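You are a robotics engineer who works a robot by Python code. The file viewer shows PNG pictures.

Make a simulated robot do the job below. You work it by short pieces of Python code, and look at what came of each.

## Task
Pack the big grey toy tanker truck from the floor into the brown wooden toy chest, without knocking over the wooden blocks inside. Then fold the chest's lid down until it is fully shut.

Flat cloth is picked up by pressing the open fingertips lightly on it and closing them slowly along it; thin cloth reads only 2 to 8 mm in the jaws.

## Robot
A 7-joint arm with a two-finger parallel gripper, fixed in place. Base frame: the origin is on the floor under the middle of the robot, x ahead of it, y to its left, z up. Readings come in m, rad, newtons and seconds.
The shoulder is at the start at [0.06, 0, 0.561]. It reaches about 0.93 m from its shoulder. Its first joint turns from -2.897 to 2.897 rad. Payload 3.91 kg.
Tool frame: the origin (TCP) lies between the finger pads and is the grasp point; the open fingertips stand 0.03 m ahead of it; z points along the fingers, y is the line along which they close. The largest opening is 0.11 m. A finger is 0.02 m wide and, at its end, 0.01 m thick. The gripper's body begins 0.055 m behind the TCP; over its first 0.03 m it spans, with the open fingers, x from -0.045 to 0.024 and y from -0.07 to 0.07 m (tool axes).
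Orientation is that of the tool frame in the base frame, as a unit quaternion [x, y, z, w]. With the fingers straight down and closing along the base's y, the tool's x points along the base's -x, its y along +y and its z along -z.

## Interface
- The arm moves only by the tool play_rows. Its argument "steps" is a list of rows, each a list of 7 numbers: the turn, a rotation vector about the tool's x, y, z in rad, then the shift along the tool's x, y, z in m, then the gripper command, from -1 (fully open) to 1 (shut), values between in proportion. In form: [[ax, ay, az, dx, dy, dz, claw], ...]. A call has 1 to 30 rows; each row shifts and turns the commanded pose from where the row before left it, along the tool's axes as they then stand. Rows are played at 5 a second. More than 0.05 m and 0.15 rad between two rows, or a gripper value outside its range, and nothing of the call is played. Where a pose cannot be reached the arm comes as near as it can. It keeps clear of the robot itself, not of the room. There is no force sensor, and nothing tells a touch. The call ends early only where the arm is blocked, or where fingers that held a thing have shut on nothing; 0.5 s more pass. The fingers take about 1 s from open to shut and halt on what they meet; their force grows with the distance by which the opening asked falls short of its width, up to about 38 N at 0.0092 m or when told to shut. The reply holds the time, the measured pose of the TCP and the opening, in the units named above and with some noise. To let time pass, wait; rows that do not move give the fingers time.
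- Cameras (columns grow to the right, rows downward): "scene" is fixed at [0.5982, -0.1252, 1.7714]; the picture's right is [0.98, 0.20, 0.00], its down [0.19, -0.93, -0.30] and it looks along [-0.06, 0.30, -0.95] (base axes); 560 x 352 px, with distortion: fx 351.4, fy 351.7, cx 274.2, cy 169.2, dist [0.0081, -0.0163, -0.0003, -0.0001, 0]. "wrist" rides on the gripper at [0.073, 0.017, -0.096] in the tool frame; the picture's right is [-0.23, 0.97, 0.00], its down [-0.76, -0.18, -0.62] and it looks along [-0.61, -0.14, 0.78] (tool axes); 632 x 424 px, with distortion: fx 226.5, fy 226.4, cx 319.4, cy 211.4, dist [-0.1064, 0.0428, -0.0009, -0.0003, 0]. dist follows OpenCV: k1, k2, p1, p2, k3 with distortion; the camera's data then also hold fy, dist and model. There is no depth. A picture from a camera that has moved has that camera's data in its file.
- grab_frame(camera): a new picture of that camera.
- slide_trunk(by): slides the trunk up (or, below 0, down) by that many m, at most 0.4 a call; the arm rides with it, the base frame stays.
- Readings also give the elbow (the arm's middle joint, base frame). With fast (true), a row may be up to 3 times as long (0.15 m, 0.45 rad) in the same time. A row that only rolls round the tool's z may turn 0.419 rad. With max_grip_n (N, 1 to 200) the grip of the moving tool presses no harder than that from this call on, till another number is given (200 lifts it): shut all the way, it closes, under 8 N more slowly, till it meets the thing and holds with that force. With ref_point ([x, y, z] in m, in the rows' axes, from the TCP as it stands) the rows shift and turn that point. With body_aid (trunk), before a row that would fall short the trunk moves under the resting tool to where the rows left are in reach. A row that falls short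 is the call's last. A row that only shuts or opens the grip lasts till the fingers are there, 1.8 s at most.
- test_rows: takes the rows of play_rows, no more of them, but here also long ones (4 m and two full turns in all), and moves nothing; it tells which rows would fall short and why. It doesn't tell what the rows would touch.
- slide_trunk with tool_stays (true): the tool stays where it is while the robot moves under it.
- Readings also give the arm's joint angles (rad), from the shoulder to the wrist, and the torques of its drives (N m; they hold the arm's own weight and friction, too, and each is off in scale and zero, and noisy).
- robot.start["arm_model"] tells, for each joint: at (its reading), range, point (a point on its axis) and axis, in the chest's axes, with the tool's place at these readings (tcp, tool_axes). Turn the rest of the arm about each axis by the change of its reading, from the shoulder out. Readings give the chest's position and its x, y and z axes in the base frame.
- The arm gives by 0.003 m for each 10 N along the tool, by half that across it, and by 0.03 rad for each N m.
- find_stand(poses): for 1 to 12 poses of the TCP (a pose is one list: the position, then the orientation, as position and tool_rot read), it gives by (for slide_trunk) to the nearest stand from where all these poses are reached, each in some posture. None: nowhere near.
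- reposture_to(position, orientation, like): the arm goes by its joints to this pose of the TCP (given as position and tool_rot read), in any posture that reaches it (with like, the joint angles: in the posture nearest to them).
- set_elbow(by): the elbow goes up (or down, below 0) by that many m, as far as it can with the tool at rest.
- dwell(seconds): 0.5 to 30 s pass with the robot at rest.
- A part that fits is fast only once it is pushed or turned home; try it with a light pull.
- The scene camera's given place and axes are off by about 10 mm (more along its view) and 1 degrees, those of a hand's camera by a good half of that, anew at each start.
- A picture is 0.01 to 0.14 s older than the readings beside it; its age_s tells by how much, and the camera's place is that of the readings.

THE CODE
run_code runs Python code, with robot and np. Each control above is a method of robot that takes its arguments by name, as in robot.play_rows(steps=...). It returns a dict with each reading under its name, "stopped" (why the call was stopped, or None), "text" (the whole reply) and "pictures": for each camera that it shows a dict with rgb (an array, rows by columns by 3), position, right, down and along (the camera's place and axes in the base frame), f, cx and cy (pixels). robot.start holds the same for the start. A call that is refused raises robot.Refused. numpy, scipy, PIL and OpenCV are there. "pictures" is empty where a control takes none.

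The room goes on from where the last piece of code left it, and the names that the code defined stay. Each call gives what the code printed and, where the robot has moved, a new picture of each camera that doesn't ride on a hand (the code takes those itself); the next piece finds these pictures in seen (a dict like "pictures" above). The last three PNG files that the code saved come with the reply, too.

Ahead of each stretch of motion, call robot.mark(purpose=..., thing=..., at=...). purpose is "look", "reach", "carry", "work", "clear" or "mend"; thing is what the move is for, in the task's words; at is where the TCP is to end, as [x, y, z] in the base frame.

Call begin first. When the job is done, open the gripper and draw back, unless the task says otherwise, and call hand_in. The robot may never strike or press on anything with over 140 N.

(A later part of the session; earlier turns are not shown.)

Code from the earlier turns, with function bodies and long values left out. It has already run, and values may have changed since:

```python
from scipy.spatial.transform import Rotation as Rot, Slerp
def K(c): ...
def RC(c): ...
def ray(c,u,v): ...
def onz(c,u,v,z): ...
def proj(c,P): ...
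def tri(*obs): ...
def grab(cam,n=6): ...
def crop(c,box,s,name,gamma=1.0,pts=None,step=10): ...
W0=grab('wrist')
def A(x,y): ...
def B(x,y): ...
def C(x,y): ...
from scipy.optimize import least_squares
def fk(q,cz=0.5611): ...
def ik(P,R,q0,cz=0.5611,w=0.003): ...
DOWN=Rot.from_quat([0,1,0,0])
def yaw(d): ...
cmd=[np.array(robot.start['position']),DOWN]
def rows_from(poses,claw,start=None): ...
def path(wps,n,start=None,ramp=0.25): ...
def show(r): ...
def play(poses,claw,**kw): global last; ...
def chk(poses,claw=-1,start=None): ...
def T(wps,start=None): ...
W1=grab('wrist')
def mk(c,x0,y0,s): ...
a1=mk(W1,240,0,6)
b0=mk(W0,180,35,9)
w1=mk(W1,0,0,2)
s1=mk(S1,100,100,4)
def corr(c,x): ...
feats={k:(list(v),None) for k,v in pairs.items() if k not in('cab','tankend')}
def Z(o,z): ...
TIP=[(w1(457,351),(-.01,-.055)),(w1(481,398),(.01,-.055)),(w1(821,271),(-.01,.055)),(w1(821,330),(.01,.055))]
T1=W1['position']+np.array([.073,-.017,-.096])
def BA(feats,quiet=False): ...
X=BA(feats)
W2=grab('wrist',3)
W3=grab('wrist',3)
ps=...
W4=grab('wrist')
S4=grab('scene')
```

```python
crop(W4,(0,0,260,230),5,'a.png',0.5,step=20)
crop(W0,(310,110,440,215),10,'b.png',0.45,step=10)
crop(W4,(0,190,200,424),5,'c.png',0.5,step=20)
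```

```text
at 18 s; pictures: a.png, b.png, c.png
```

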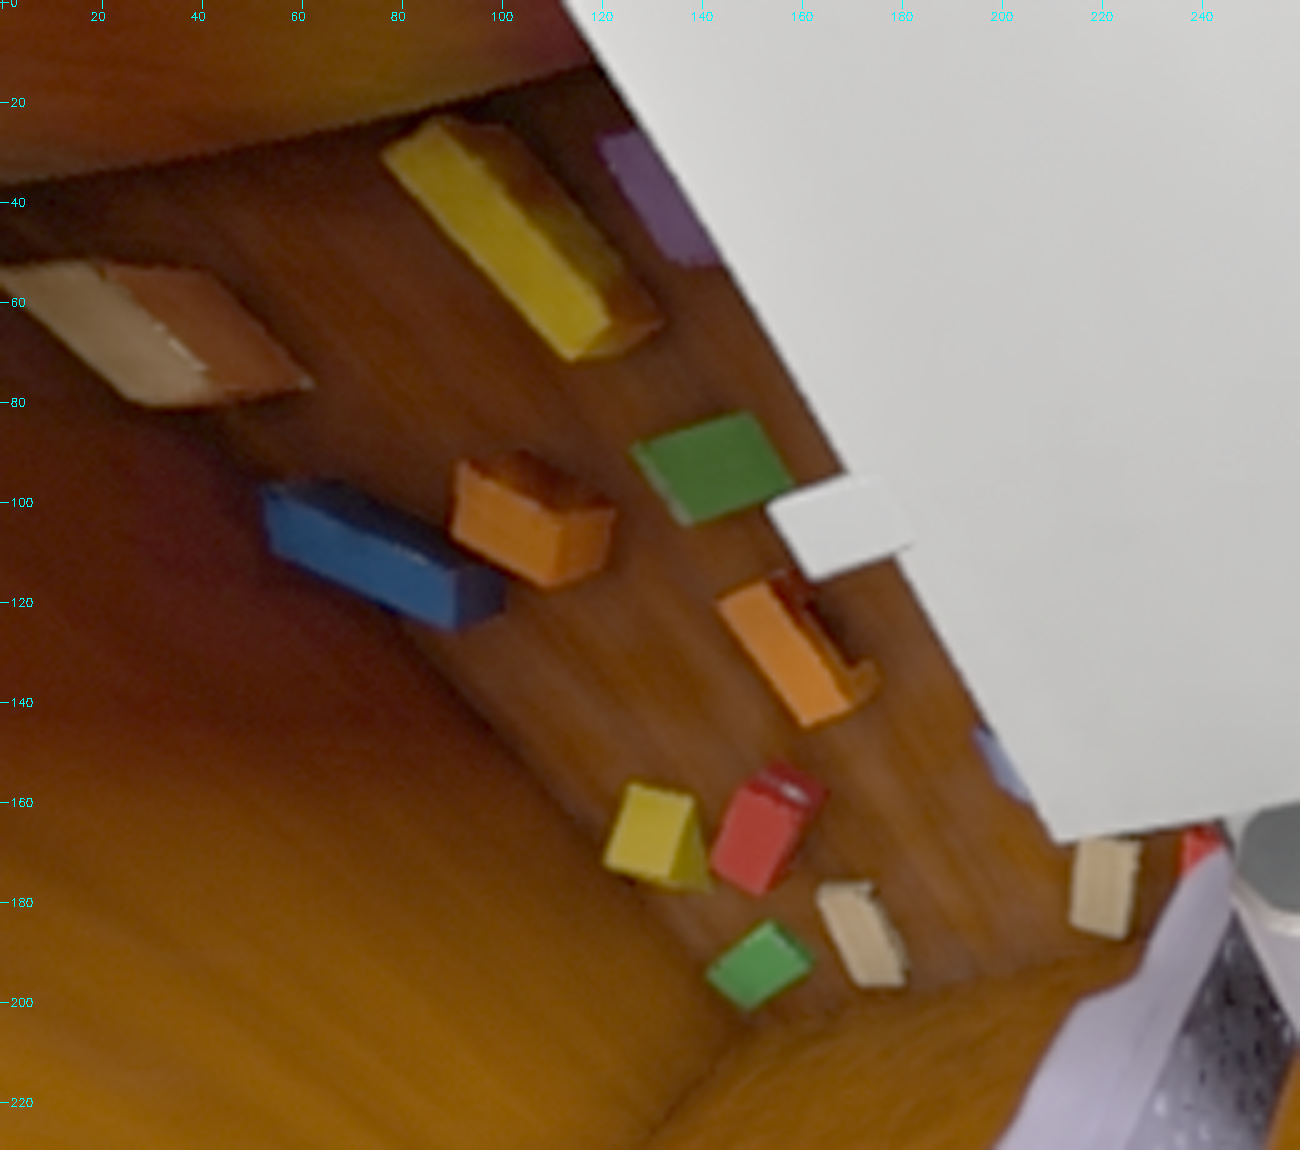

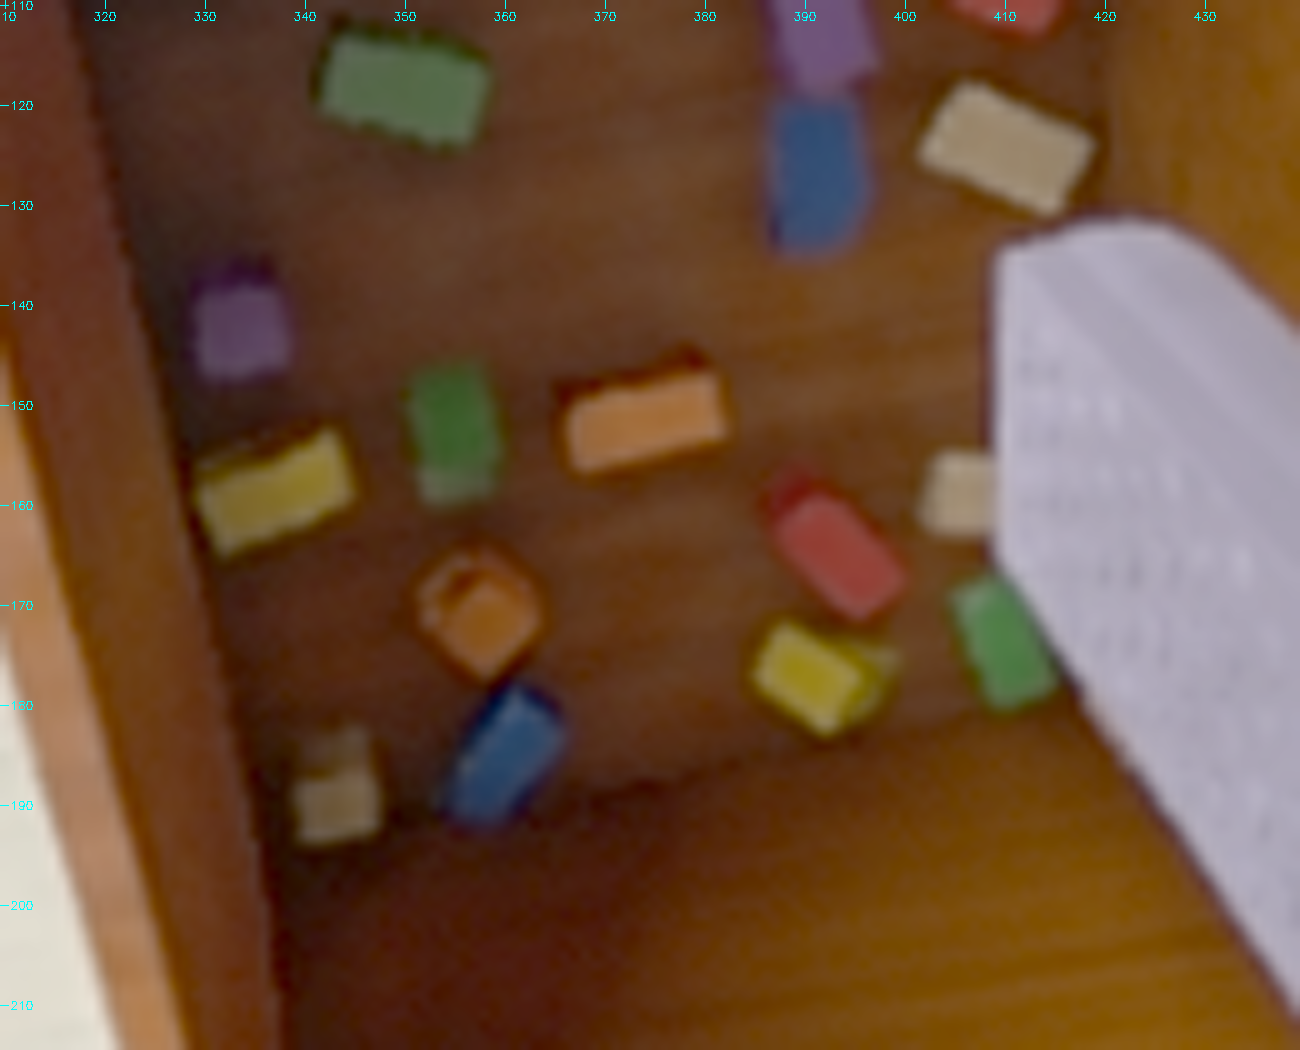

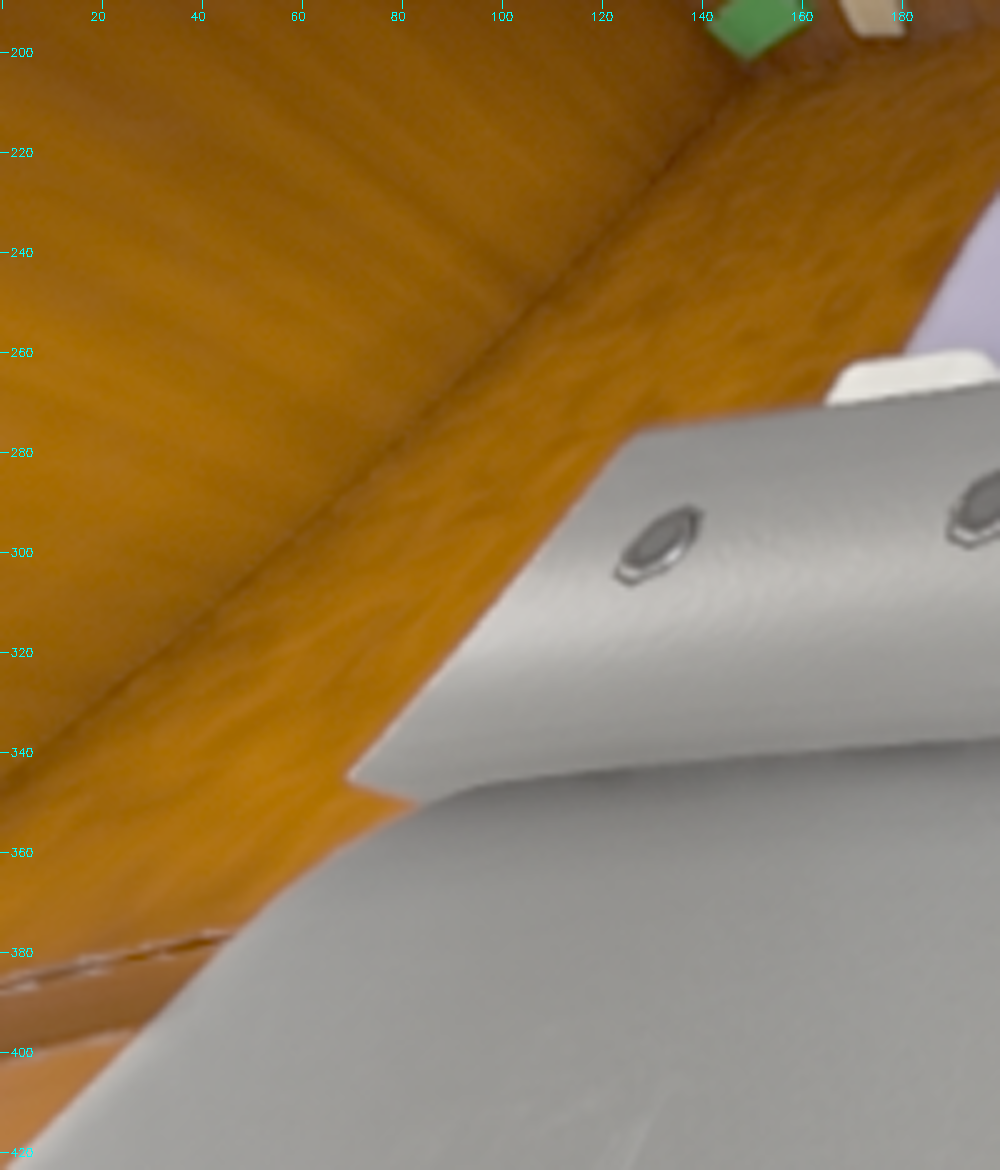

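```python
a4=mk(W4,0,0,5);d0=mk(W0,310,110,10);c4=mk(W4,0,190,5);w4=mk(W4,0,0,2);w2=mk(W2,0,0,2)
feats['or2']=([A(696,763),d0(645,421),a4(787,655)],None)
feats['red2']=([A(786,702),d0(838,555),a4(757,838)],None)
feats['blue']=([A(839,869),d0(513,762),a4(365,563)],None)
feats['nat2']=([A(645,604),d0(1006,149),a4(1101,886)],None)
feats['yel']=([d0(276,495),a4(503,243)],None)
feats['or3']=([A(764,851),d0(488,631),a4(507,526)],None)
feats['nat3']=([d0(337,807),a4(112,335)],None)
feats['nat4']=([A(788,636),a4(858,938)],None)
feats['cabBR']=([a1(549,500),b0(782,843),w2(765,261)],None)
names=['x0','x1','y0','y1','t','H','F','yaw','pl']
m0=dict(x0=.28,x1=1.015,y0=.003,y1=.4,t=.018,H=.44,F=.04,yaw=0,pl=.006)
def W_(m,p):
    c=np.array([.65,.2,0]);return Rot.from_euler('z',m['yaw']).apply(np.array(p,float)-c)+c
ex,ey,ez=np.eye(3)
PT=[(A(57,808),'x0,y0,H',.7),(A(1018,1000),'x1,y0,H',.7),(A(85,789),'x0+t,y0+t,H',.7),(A(995,971),'x1-t,y0+t,H',.7),(C(325,75),'x0+t,y0+t,F',.7),(A(905,615),'x1-t,y1-t,F',1.5),(s1(543,238),'x0+t,y1-t,F',1),(a4(748,1030),'x1-t,y1-t,F',1.5),(A(137,877),'x0-pl,y0-pl,0',1),(A(885,1030),'x1+pl,y0-pl,0',1)]
LN=[(C(152,0),'x0,y0,H',ex,.5),(C(505,1228),'x0,y0,H',ex,.5),(C(205,0),'x0,y0+t,H',ex,.5),(C(535,1222),'x0,y0+t,H',ex,.5),
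(A(1066,505),'x1,y0,H',ey,.5),(A(178,345),'x0,y0,H',ey,.5),
(w4(1103,472),'x0,y0,H',ey,1),(w4(1262,252),'x0,y0,H',ey,1),(w4(1065,443),'x0+t,y0,H',ey,1),(w4(1262,106),'x0+t,y0,H',ey,1.5),
(a4(5,186),'x0,y0+t,F',ex,.7),(a4(595,65),'x0,y0+t,F',ex,.7),(d0(60,0),'x0,y0+t,F',ex,.7),(d0(240,720),'x0,y0+t,F',ex,.7),
(C(970,30),'x0,y1-t,F',ex,1),(C(955,640),'x0,y1-t,F',ex,1),(C(520,8),'x0+t,y0,F',ey,.7),(a4(1100,958),'x0,y1-t,F',ex,1.5),(a4(500,735),'x1-t,y0,F',ey,1),(d0(680,782),'x1-t,y0,F',ey,1),
(c4(5,795),'x1-t,y1-t,0',ez,1),(c4(540,300),'x1-t,y1-t,0',ez,1),(c4(5,988),'x0,y1-t,H',ex,1),(c4(225,934),'x0,y1-t,H',ex,1),
(w1(955,0),'x0,y0-pl,0',ex,1),(w1(912,290),'x0,y0-pl,0',ex,1),(w2(1125,480),'x0,y0-pl,0',ex,1.5),(w2(1262,290),'x0,y0-pl,0',ex,1.5)]
def BA2(verbose=True):
    ks=list(feats);P0=np.concatenate([tri(*feats[k][0])[0] for k in ks]);nm=len(names)
    cams=[]
    for o in [o for k in ks for o in feats[k][0]]+[p[0] for p in PT+LN]:
        if o[0]['f']<300 and not any(o[0] is c for c in cams): cams.append(o[0])
    nc=len(cams)
    def f(x):
        m=dict(zip(names,x[12:12+nm]));cache={};e=x[12+nm:12+nm+6*nc].reshape(-1,6)
        def cc(c):
            if id(c) not in cache:
                xx=x[:12].copy()
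                for i,k in enumerate(cams):
                    if k is c: xx[6:]+=e[i]
                cache[id(c)]=corr(c,xx)
            return cache[id(c)]
        res=[x[:3]/.015,x[3:6]/np.array([.01,.01,.02]),x[6:9]/.009,x[9:12]/np.array([.005,.005,.008]),(e/np.array([.002]*3+[.001]*3)).ravel()]
        cw=corr(W1,x)
        for (c,u,v),(dx,dy) in TIP: res.append((proj(cw,T1+[dx,dy,-.03])[0]-[u,v])/2.)
        for i,k in enumerate(ks):
            P=x[12+nm+6*nc+3*i:][:3];o,z=feats[k]
            for c,u,v in o: res.append((proj(cc(c),P)[0]-[u,v])/.6)
            if z is not None: res.append([(P[2]-z)/.001])
        env=dict(m,np=np,L=lambda *a:Lid(m,*a))
        for (c,u,v),s,sg in PT: res.append((proj(cc(c),W_(m,eval(s,env)))[0]-[u,v])/sg)
        for (c,u,v),s,d,sg in LN:
            if isinstance(d,str): d=np.array(eval(d,env))
            o,r=ray(cc(c),u,v);P=W_(m,eval(s,env));D=W_(m,np.array(eval(s,env))+d)-P;n=np.cross(P-o,D);res.append([n@r/np.linalg.norm(n)*c['f']/sg])
        return np.concatenate(res)
    s=least_squares(f,np.r_[X,[m0[k] for k in names],np.zeros(6*nc),P0],loss='soft_l1',x_scale=.01,max_nfev=40)
    sd=np.sqrt(np.diag(np.linalg.pinv(s.jac.T@s.jac)))
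    print(s.x[:12],s.cost);print({k:(round(s.x[12+i],4),round(sd[12+i],4)) for i,k in enumerate(names)})
    if verbose:
        print(np.round(s.fun[-len(LN)-2*len(PT):],1))
        for i,k in enumerate(ks): print(k,s.x[12+nm+6*nc+3*i:][:3])
    return s.x[:12],dict(zip(names,s.x[12:12+nm]))
X,M=BA2()
```

```text
[-0.0131  0.0047 -0.0036  0.0024  0.0037  0.0007 -0.0016  0.0021 -0.0026
  0.0014  0.0053  0.0084] 17.366153108562635
{'x0': (np.float64(0.2862), np.float64(0.0025)), 'x1': (np.float64(0.9956), np.float64(0.0039)), 'y0': (np.float64(0.0074), np.float64(0.0016)), 'y1': (np.float64(0.4197), np.float64(0.0033)), 't': (np.float64(0.0166), np.float64(0.0009)), 'H': (np.float64(0.4728), np.float64(0.0025)), 'F': (np.float64(0.0563), np.float64(0.0053)), 'yaw': (np.float64(0.0035), np.float64(0.0052)), 'pl': (np.float64(0.0103), np.float64(0.0023))}
[-0.1 -0.3 -0.4  0.1 -0.2  0.   0.3  0.4 -0.5  0.1  0.7  0.4  0.5 -0.9
  0.7  0.4  1.2  1.8 -2.4  0.9 -0.6  1.3  0.3  0.5 -0.3 -0.1  0.1  0.
  0.   0.5  0.2 -0.4  1.2 -0.6  0.2  0.  -1.1 -0.4 -0.2  0.4 -0.9  0.6
 -0.9 -0.3 -0.1  0.4 -1.   0.1]
orange [0.5656 0.2818 0.1003]
red [0.6388 0.3552 0.0979]
nat [0.5649 0.2104 0.0762]
nat2 [0.7121 0.3577 0.0728]
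green [0.6373 0.1357 0.0895]
or2 [0.7863 0.2112 0.0865]
red2 [0.8638 0.2865 0.0826]
blue [0.935  0.1379 0.086 ]
purple [0.6367 0.2822 0.0923]
f1 [ 0.3499 -0.4016  0.    ]
f2 [ 0.5441 -0.3999  0.    ]
f3 [ 0.5453 -0.5097  0.0001]
f4 [ 0.7388 -0.5105 -0.    ]
cabFR [ 0.5663 -0.1739  0.0736]
cabFL [ 0.5659 -0.2275  0.0659]
cabBR [ 0.6074 -0.1744  0.0753]
tankB [ 0.7435 -0.2025  0.0778]
tankF [ 0.6208 -0.2019  0.0634]
yel [0.7853 0.0632 0.0893]
or3 [0.8631 0.1381 0.0895]
nat3 [0.9384 0.0643 0.0889]
nat4 [0.8574 0.3544 0.0732]
at 18 s; pictures: none, as the robot has not moved
```

```python
cmd[0]=np.array([.4215,.2015,.4725])
robot.mark(purpose='carry',thing='grey toy tanker truck',at=[.42,.235,.102])
ps=path([((.42,.228,.3),yaw(90)),((.42,.235,.135),yaw(90))],15,ramp=.3)
chk(ps,1)
r=play(ps,1)
W5=grab('wrist');S5=grab('scene',3)
crop(W5,(0,0,632,424),2,'w.png',0.6,step=50)
crop(S5,(100,60,460,300),4,'a.png',0.7,step=20)
```

```text
max 2.220446049250313e-16 0.03224677307361002
every row is in reach
{'stopped': None, 't': 21.1, 'position': [0.4197, 0.2323, 0.1336], 'tool_rot': [0.708, -0.706, 0.0, 0.001], 'opening': 0.076, 'joint angles': [-0.532, 1.145, 0.049, 1.899, -0.424, 0.106, -0.599], 'joint torques': [-0.46, -26.95, -0.02, -1.91, -0.01, -0.03, -0.01], 'elbow': [0.3691, 0.1809, 0.681], 'chest position': [0.0015, 0.0017, 0.5612]}
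err [-0.0003 -0.0027 -0.0014] [-0.0014  0.0014 -0.0028]
at 21 s; pictures: scene, w.png, a.png
```

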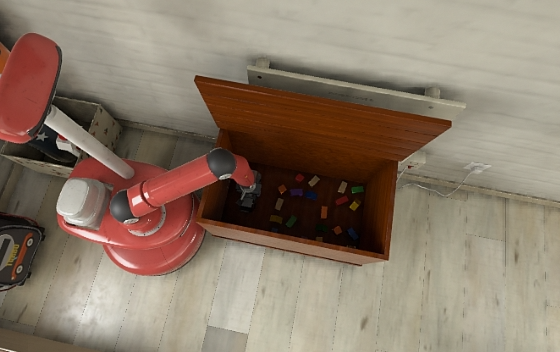

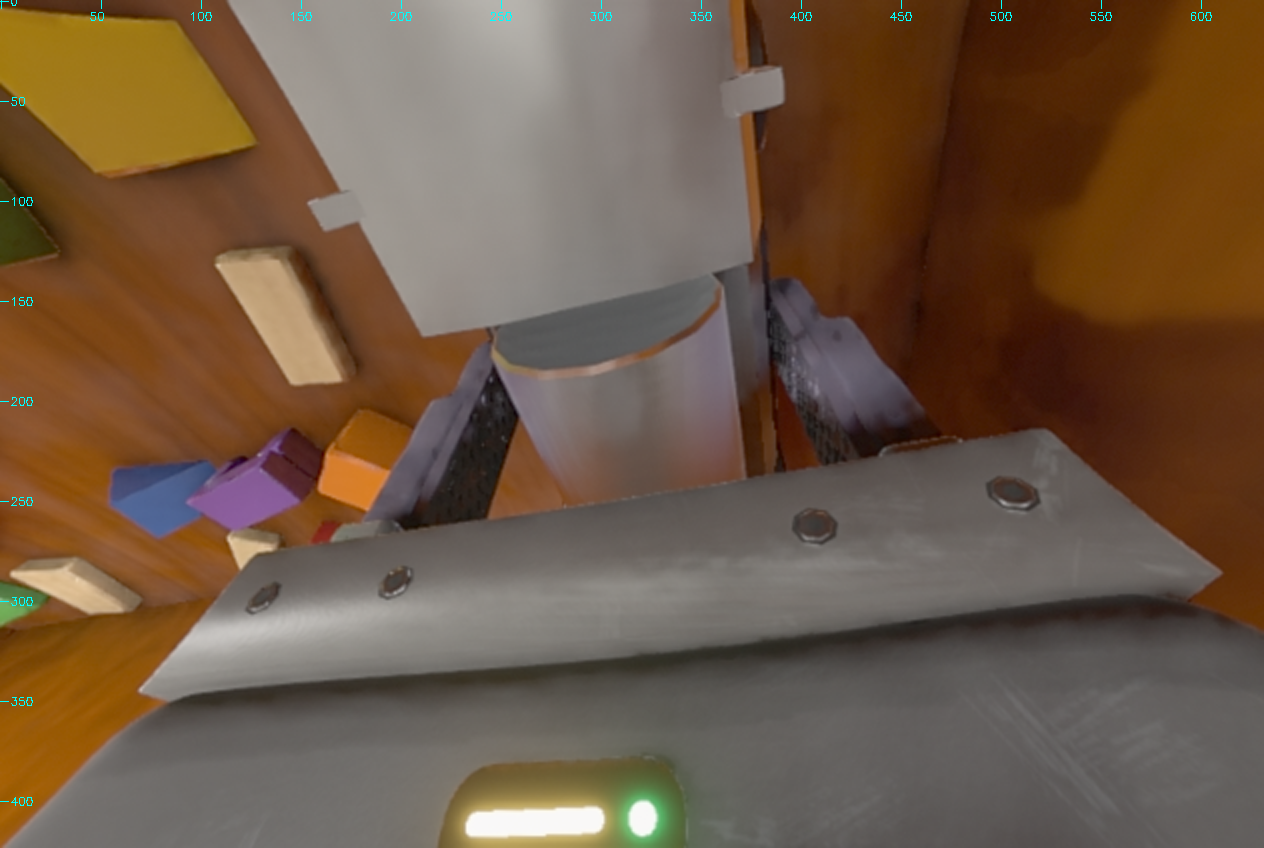

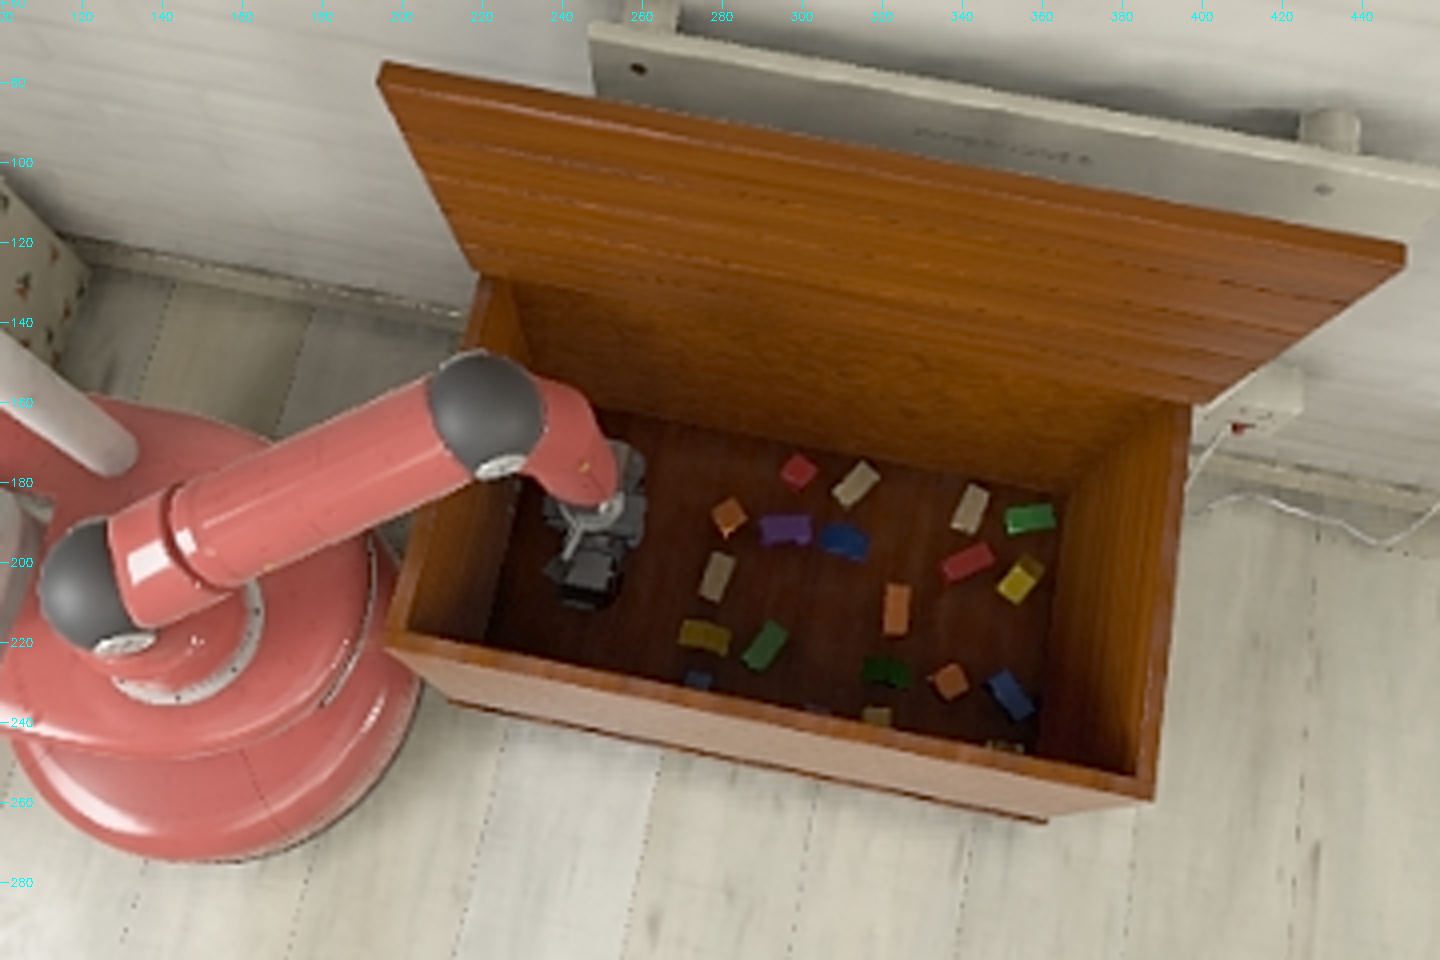

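```python
w5=mk(W5,0,0,2)
feats['natA']=([w5(217,257),C(650,486)],None)
feats['natB']=([w5(291,384),C(734,482)],None)
feats['natC']=([w5(343,380),C(732,437)],None)
feats['natD']=([w5(285,251),C(648,442)],None)
feats['yelA']=([w5(257,145),C(598,434)],None)
feats['yelB']=([w5(175,20),C(557,439)],None)
feats['nat4']=([A(788,636),a4(858,938),w5(62,587)],None)
LN+=[(w5(962,20),'x0+t,y0,F',ey,1),(w5(918,310),'x0+t,y0,F',ey,1),(w5(190,604),'x0,y1-t,F',ex,1),(w5(30,629),'x0,y1-t,F',ex,1)]
m0.update(M);X,M=BA2()
print(W5['position'],W3['position'],W2['position'])
```

```text
[-0.013   0.0117  0.0007 -0.0035  0.0034 -0.0054 -0.003   0.0022 -0.0011
  0.0013  0.005   0.0091] 19.322001262656848
{'x0': (np.float64(0.2878), np.float64(0.0021)), 'x1': (np.float64(1.0016), np.float64(0.003)), 'y0': (np.float64(0.0068), np.float64(0.0015)), 'y1': (np.float64(0.422), np.float64(0.0029)), 't': (np.float64(0.0167), np.float64(0.0009)), 'H': (np.float64(0.4729), np.float64(0.0022)), 'F': (np.float64(0.0503), np.float64(0.0031)), 'yaw': (np.float64(-0.0003), np.float64(0.0045)), 'pl': (np.float64(0.01), np.float64(0.0021))}
[-0.3 -0.2 -0.1 -0.2 -0.4  0.2  0.5  0.1 -0.4 -0.   0.2  0.3 -0.1 -0.9
  0.5  0.3  0.6  1.8 -2.7  0.7 -0.5  0.9  0.5  0.  -0.   0.5 -0.1 -0.1
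 -0.4  0.4  0.1 -0.2  1.1 -0.8  0.3 -0.1 -1.1 -0.5 -0.3  0.5 -1.2  0.3
 -0.2  0.4  0.1  0.2 -1.1  0.2  0.4 -0.4 -0.2  0.3]
orange [0.5722 0.2875 0.0783]
red [0.6468 0.3617 0.0787]
nat [0.5712 0.2145 0.0544]
nat2 [0.7203 0.3629 0.059 ]
green [0.6436 0.1374 0.0742]
or2 [0.7942 0.2124 0.0757]
red2 [0.8731 0.2888 0.0719]
blue [0.9438 0.1373 0.0768]
purple [0.6443 0.287  0.0734]
f1 [ 0.3509 -0.4008 -0.    ]
f2 [ 0.5449 -0.3997 -0.0001]
f3 [ 0.546  -0.5089  0.0001]
f4 [ 0.7392 -0.5102 -0.    ]
cabFR [ 0.5672 -0.1739  0.0728]
cabFL [ 0.5667 -0.2274  0.0658]
cabBR [ 0.6083 -0.1744  0.0736]
tankB [ 0.7452 -0.2029  0.0763]
tankF [ 0.6218 -0.2021  0.0619]
yel [0.7905 0.0619 0.0815]
or3 [0.871  0.1377 0.0803]
nat3 [0.9468 0.0625 0.08  ]
nat4 [0.87   0.3564 0.0563]
natA [0.5824 0.1848 0.0492]
natB [0.5916 0.2436 0.0526]
natC [0.5602 0.2455 0.0573]
natD [0.5531 0.1894 0.0494]
yelA [0.5416 0.1555 0.0433]
yelB [0.5379 0.1255 0.0459]
[0.4032 0.16   0.2301] [ 0.5754 -0.1856  0.1415] [ 0.5743 -0.1859  0.1413]
at 21 s; pictures: none, as the robot has not moved
```

```python
cmd[0]=np.array([.42,.233,.134])
robot.mark(purpose='carry',thing='grey toy tanker truck',at=[.42,.233,.089])
ps=path([((.42,.233,.089),yaw(90))],7,ramp=.45)
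r=play(ps,1)
W6=grab('wrist')
crop(W6,(0,0,632,424),2,'w.png',0.6,step=50);print(W6['position'])
```

```text
{'stopped': None, 't': 22.8, 'position': [0.4185, 0.235, 0.0929], 'tool_rot': [0.708, -0.706, 0.0, 0.001], 'opening': 0.076, 'joint angles': [-0.55, 1.255, 0.033, 1.819, -0.422, 0.075, -0.592], 'joint torques': [-1.19, -20.72, -2.25, -1.52, 0.14, -0.49, 0.06], 'elbow': [0.373, 0.1924, 0.6415], 'chest position': [0.0009, 0.0014, 0.5615]}
err [-0.0015  0.002   0.0039] [-0.0014  0.0014 -0.0028]
[0.4024 0.1609 0.1891]
at 23 s; pictures: scene, w.png
```

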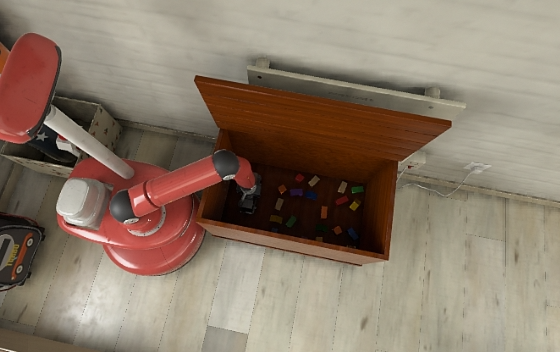

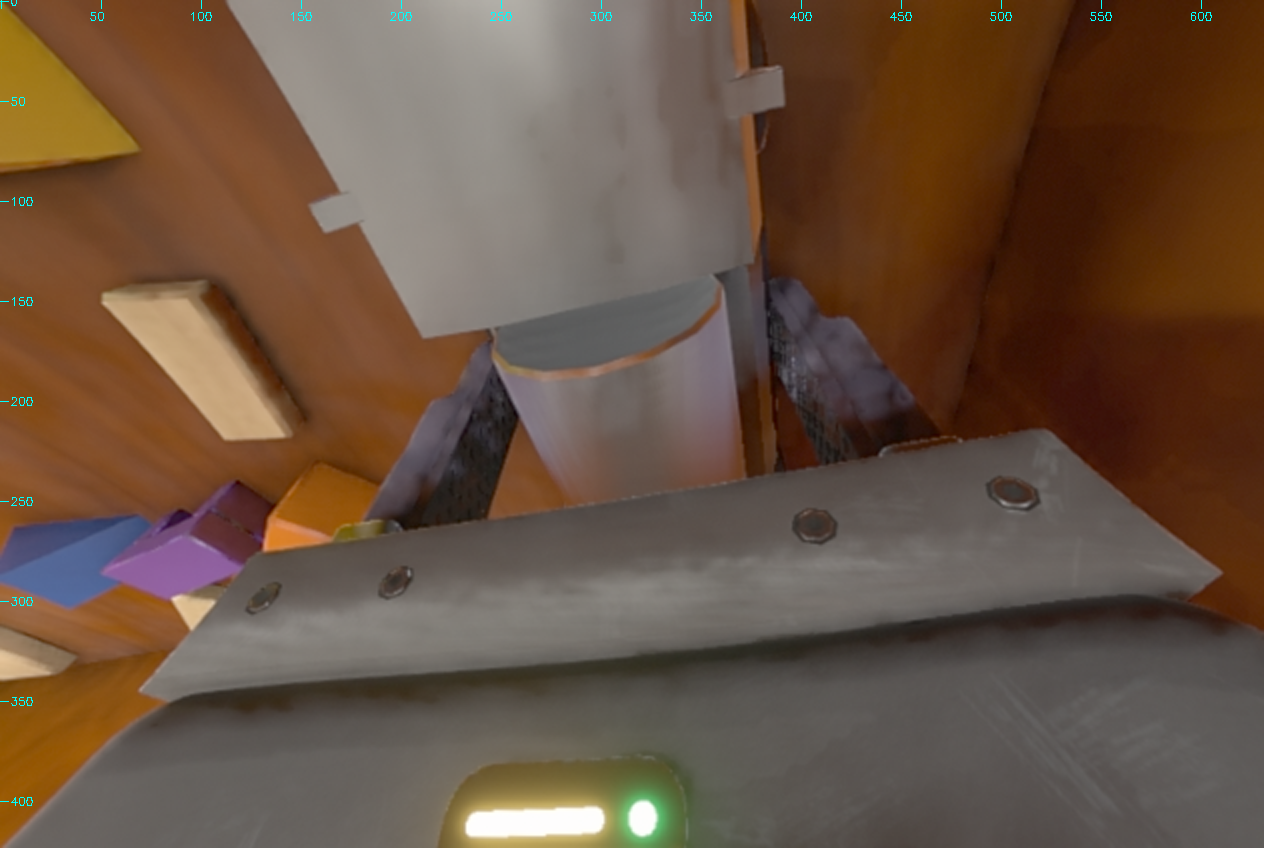

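```python
robot.mark(purpose='clear',thing='grey toy tanker truck',at=[.42,.233,.092])
r=play([(np.array([.42,.233,.0915]),yaw(90))]*4,[-1]*4)
W7=grab('wrist',3);S7=grab('scene',10)
crop(W7,(0,0,632,424),2,'w.png',0.6,step=50)
crop(S7,(185,62,265,142),14,'a.png',0.6,step=10)
crop(S7,(380,95,470,175),14,'b.png',0.6,step=10)
```

```text
{'stopped': None, 't': 24.2, 'position': [0.4195, 0.2347, 0.0897], 'tool_rot': [0.708, -0.706, 0.0, 0.002], 'opening': 0.1101, 'joint angles': [-0.548, 1.258, 0.033, 1.817, -0.424, 0.073, -0.592], 'joint torques': [-0.16, -25.84, -0.09, -1.3, 0.03, 0.07, -0.07], 'elbow': [0.3744, 0.1912, 0.6401], 'chest position': [0.0013, 0.0016, 0.5612]}
err [-0.0005  0.0017 -0.0018] [-0.0028  0.0028 -0.0028]
at 24 s; pictures: scene, w.png, a.png, b.png
```

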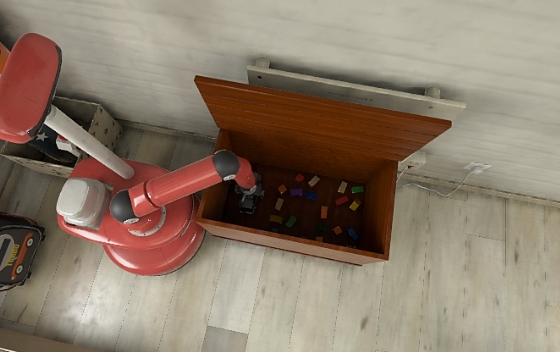

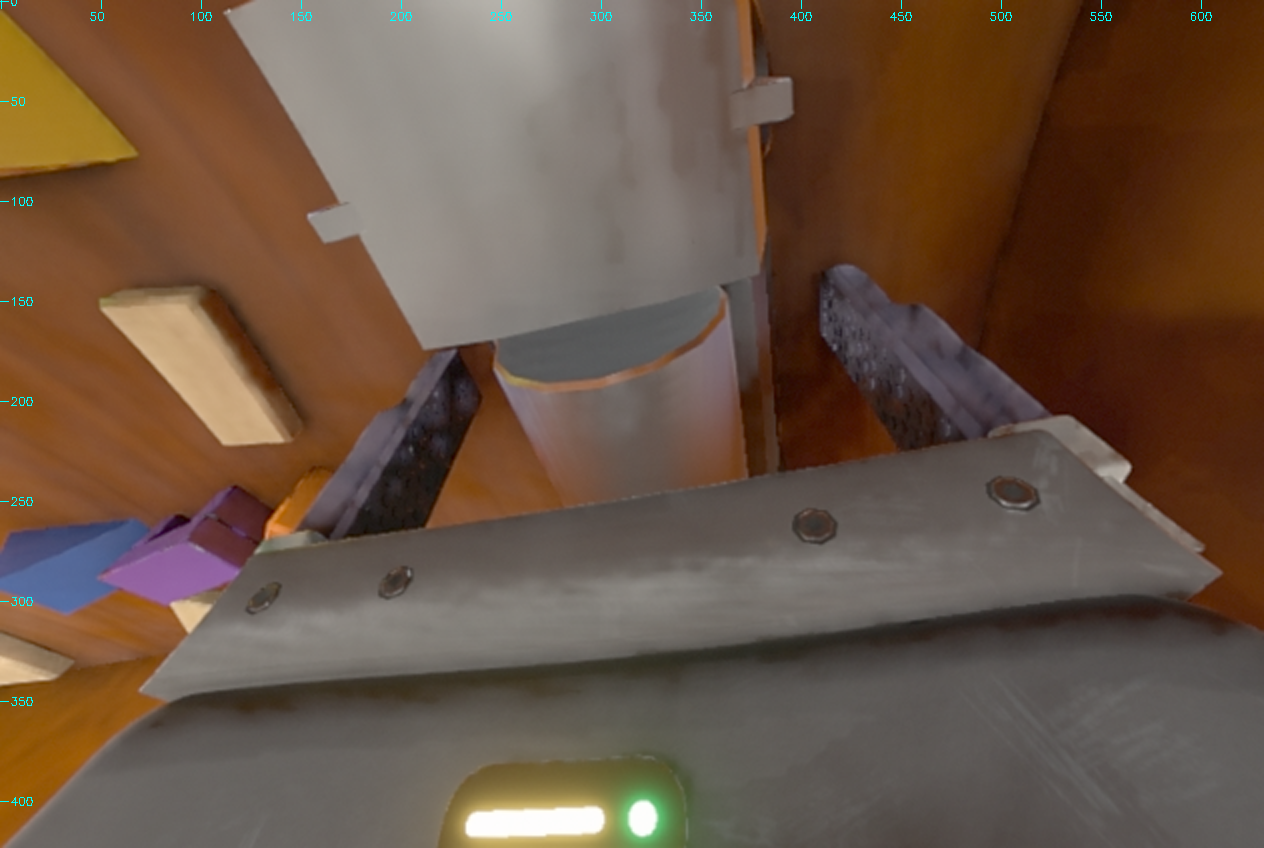

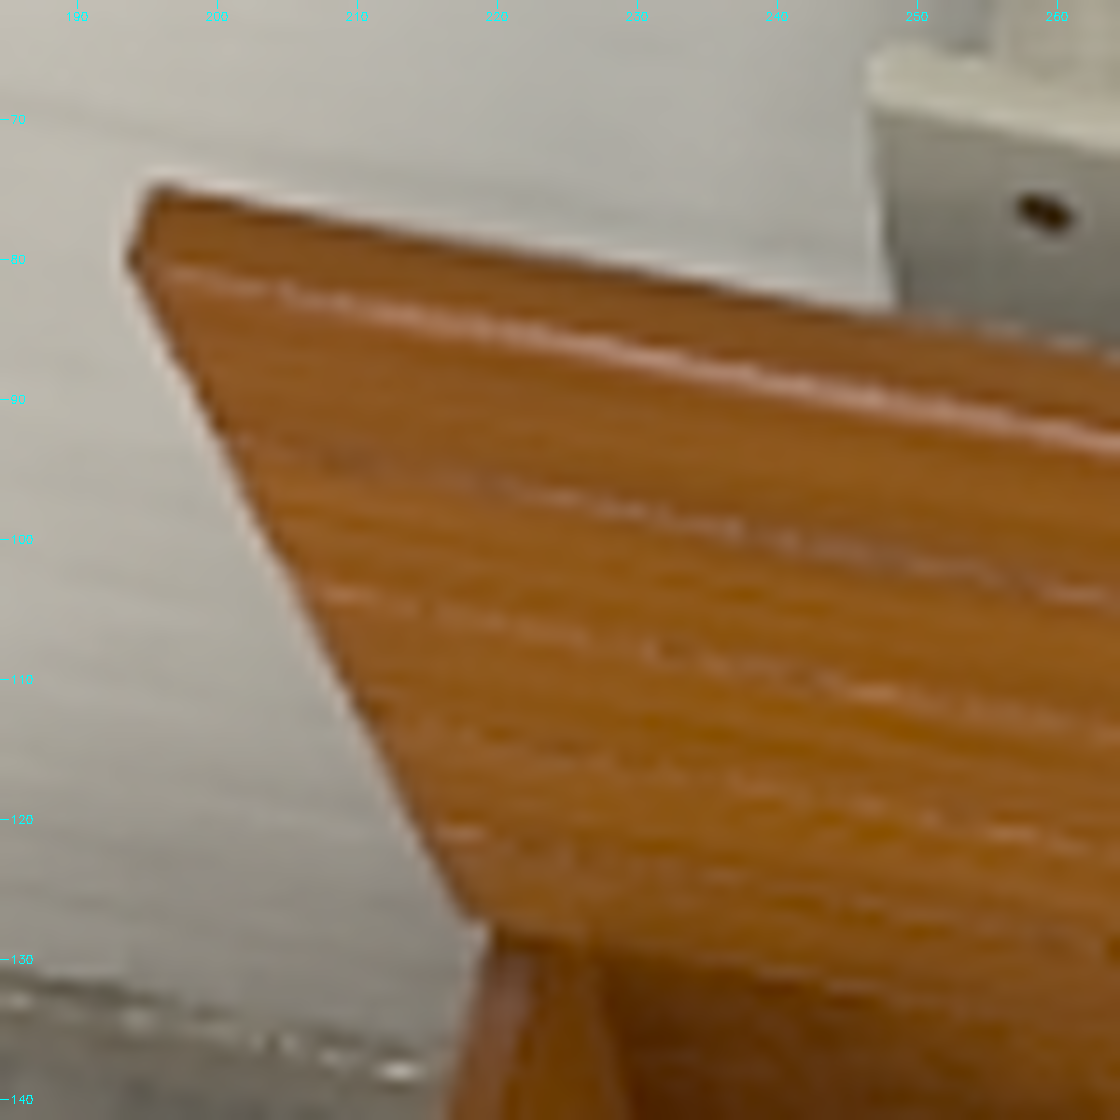

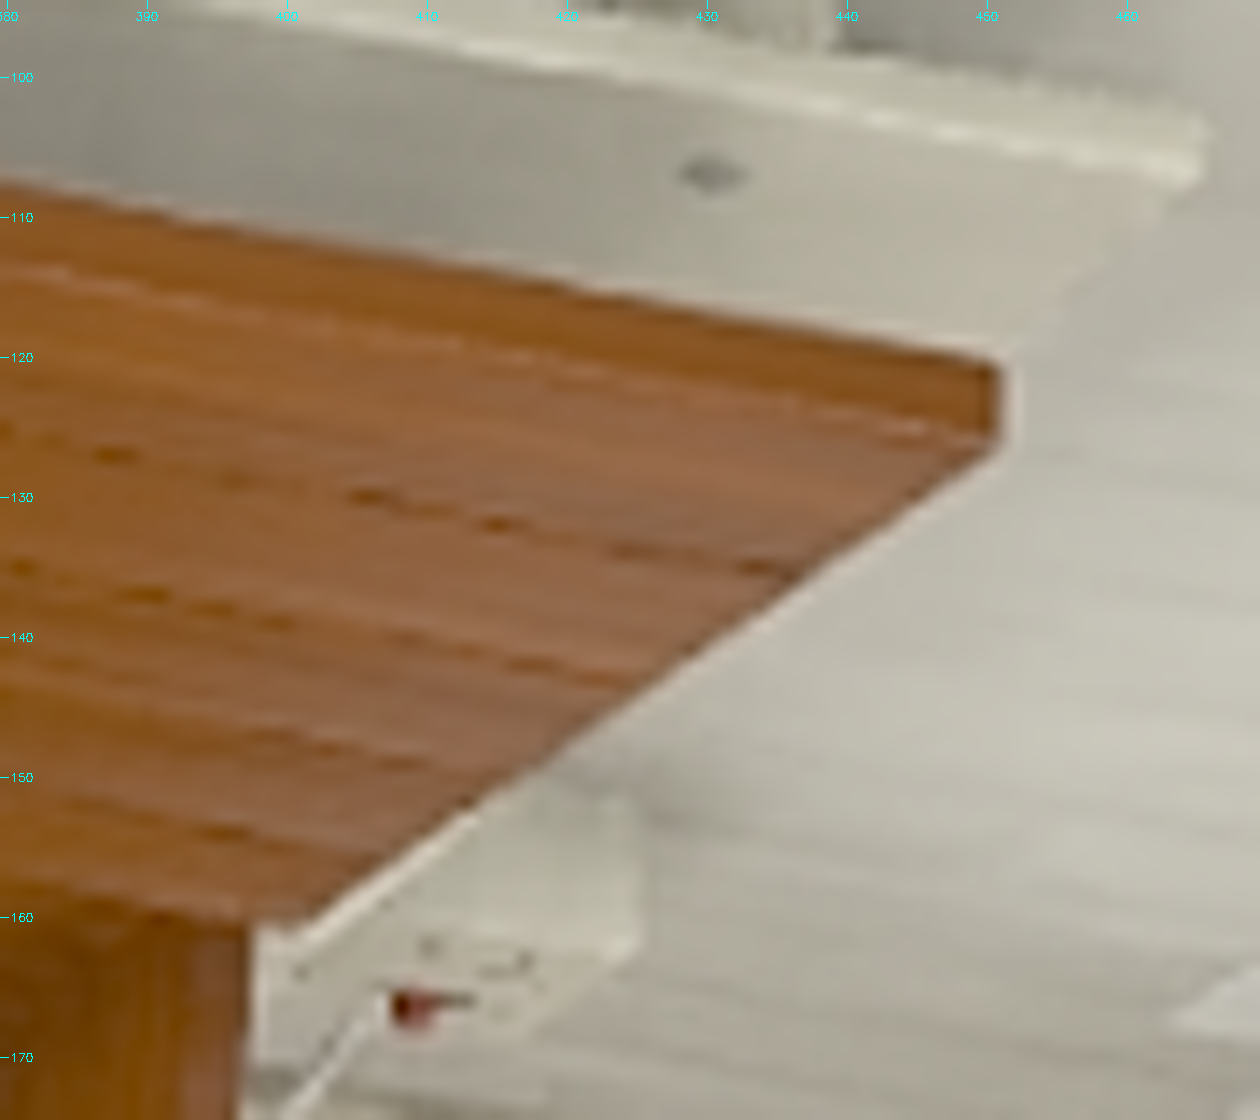

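```python
a7=mk(S7,185,62,14);b7=mk(S7,380,95,14)
def Lid(m,x,s,n):
    th=m['th'];return np.array([x,m['yl']-s*np.cos(th)+n*np.sin(th),m['zl']+s*np.sin(th)+n*np.cos(th)])
names=['x0','x1','y0','y1','t','H','F','yaw','pl','yl','zl','th','Ll','tl','ov']
m0.update(M);m0.update(yl=.39,zl=.49,th=1.55,Ll=.42,tl=.018,ov=.008)
PT+=[(a7(126,262),'L(x0-ov,Ll,0)',.5),(a7(150,183),'L(x0-ov,Ll,tl)',.5),(a7(467,918),'L(x0-ov,0,0)',.5),(b7(1001,445),'L(x1+ov,Ll,0)',.5),(b7(1001,362),'L(x1+ov,Ll,tl)',.5),(b7(290,932),'L(x1+ov,0,0)',.5)]
LN+=[(c4(5,1060),'L(x0,0,0)',ex,1),(c4(130,1035),'L(x0,0,0)',ex,1)]
X,M=BA2(False)
```

```text
[-0.0088  0.0061  0.0054 -0.0029 -0.0013 -0.0088  0.0003  0.0019 -0.0028
  0.0019  0.0047  0.002 ] 313.280463317869
{'x0': (np.float64(0.2806), np.float64(0.0034)), 'x1': (np.float64(0.994), np.float64(0.0058)), 'y0': (np.float64(0.0086), np.float64(0.0024)), 'y1': (np.float64(0.4225), np.float64(0.0041)), 't': (np.float64(0.0162), np.float64(0.001)), 'H': (np.float64(0.4749), np.float64(0.0037)), 'F': (np.float64(0.051), np.float64(0.0059)), 'yaw': (np.float64(0.0007), np.float64(0.0067)), 'pl': (np.float64(0.0085), np.float64(0.0033)), 'yl': (np.float64(0.3828), np.float64(0.0173)), 'zl': (np.float64(0.4867), np.float64(0.0277)), 'th': (np.float64(1.5456), np.float64(0.0717)), 'Ll': (np.float64(0.4134), np.float64(0.0128)), 'tl': (np.float64(0.0127), np.float64(0.0328)), 'ov': (np.float64(0.0063), np.float64(0.0083))}
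at 24 s; pictures: none, as the robot has not moved
```

```python
import scipy.optimize as so
def least_squares(f,x,**k):
    k.pop('loss',None);return so.least_squares(f,x,**k)
m0.update(M);X,M=BA2(True)
print(Lid(M,M['x0'],M['Ll'],0))
```

```text
[-0.0119  0.0068  0.0014  0.0046  0.0051 -0.0075 -0.0028  0.0021 -0.0015
  0.0013  0.005   0.0092] 25.570161916371323
{'x0': (np.float64(0.2875), np.float64(0.0019)), 'x1': (np.float64(1.0028), np.float64(0.0027)), 'y0': (np.float64(0.0067), np.float64(0.0013)), 'y1': (np.float64(0.4227), np.float64(0.0026)), 't': (np.float64(0.0166), np.float64(0.0008)), 'H': (np.float64(0.4724), np.float64(0.002)), 'F': (np.float64(0.0498), np.float64(0.0028)), 'yaw': (np.float64(-0.0002), np.float64(0.004)), 'pl': (np.float64(0.0102), np.float64(0.0017)), 'yl': (np.float64(0.3796), np.float64(0.0028)), 'zl': (np.float64(0.4956), np.float64(0.0025)), 'th': (np.float64(1.4856), np.float64(0.0066)), 'Ll': (np.float64(0.4044), np.float64(0.0042)), 'tl': (np.float64(0.0174), np.float64(0.0015)), 'ov': (np.float64(0.0029), np.float64(0.0018))}
[-0.7 -0.4 -0.3 -0.3 -0.8  0.   0.4  0.  -0.5 -0.1  0.5  0.3  0.1 -0.9
  0.4  0.5  0.7  1.8 -2.3  0.8  0.5  0.1  0.   0.2 -0.2  0.2 -0.3 -0.
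  0.8 -0.1  0.1 -0.2 -0.5  0.9  0.4  0.   0.1  0.9 -0.1 -0.1 -0.3  0.4
  0.2 -0.1  1.1 -0.8  0.4  0.  -1.1 -0.4 -0.5  0.3 -1.1  0.3 -0.2  0.4
  0.   0.2 -1.   0.3  0.4 -0.4 -0.4  0.2  0.2 -0.2]
orange [0.5718 0.2873 0.0793]
red [0.6463 0.3614 0.0796]
nat [0.5708 0.2142 0.0557]
nat2 [0.7199 0.3626 0.0595]
green [0.6433 0.1373 0.0744]
or2 [0.7939 0.2123 0.0759]
red2 [0.8726 0.2886 0.0722]
blue [0.9432 0.1373 0.0773]
purple [0.6439 0.2868 0.0742]
f1 [ 0.3506 -0.4013 -0.0001]
f2 [ 0.5448 -0.4    -0.0002]
f3 [ 0.5459 -0.5091  0.0001]
f4 [ 0.7391 -0.5103 -0.    ]
cabFR [ 0.5671 -0.174   0.0727]
cabFL [ 0.5666 -0.2276  0.0652]
cabBR [ 0.6082 -0.1745  0.0738]
tankB [ 0.7451 -0.203   0.0762]
tankF [ 0.6217 -0.2022  0.0617]
yel [0.7902 0.0619 0.0818]
or3 [0.8707 0.1376 0.0804]
nat3 [0.9464 0.0625 0.0802]
nat4 [0.8707 0.3573 0.0563]
natA [0.5822 0.185  0.0494]
natB [0.5914 0.2437 0.0528]
natC [0.5599 0.2456 0.0576]
natD [0.5529 0.1895 0.0497]
yelA [0.5415 0.1557 0.0435]
yelB [0.5378 0.1256 0.0461]
[0.2875 0.3451 0.8985]
at 24 s; pictures: none, as the robot has not moved
```

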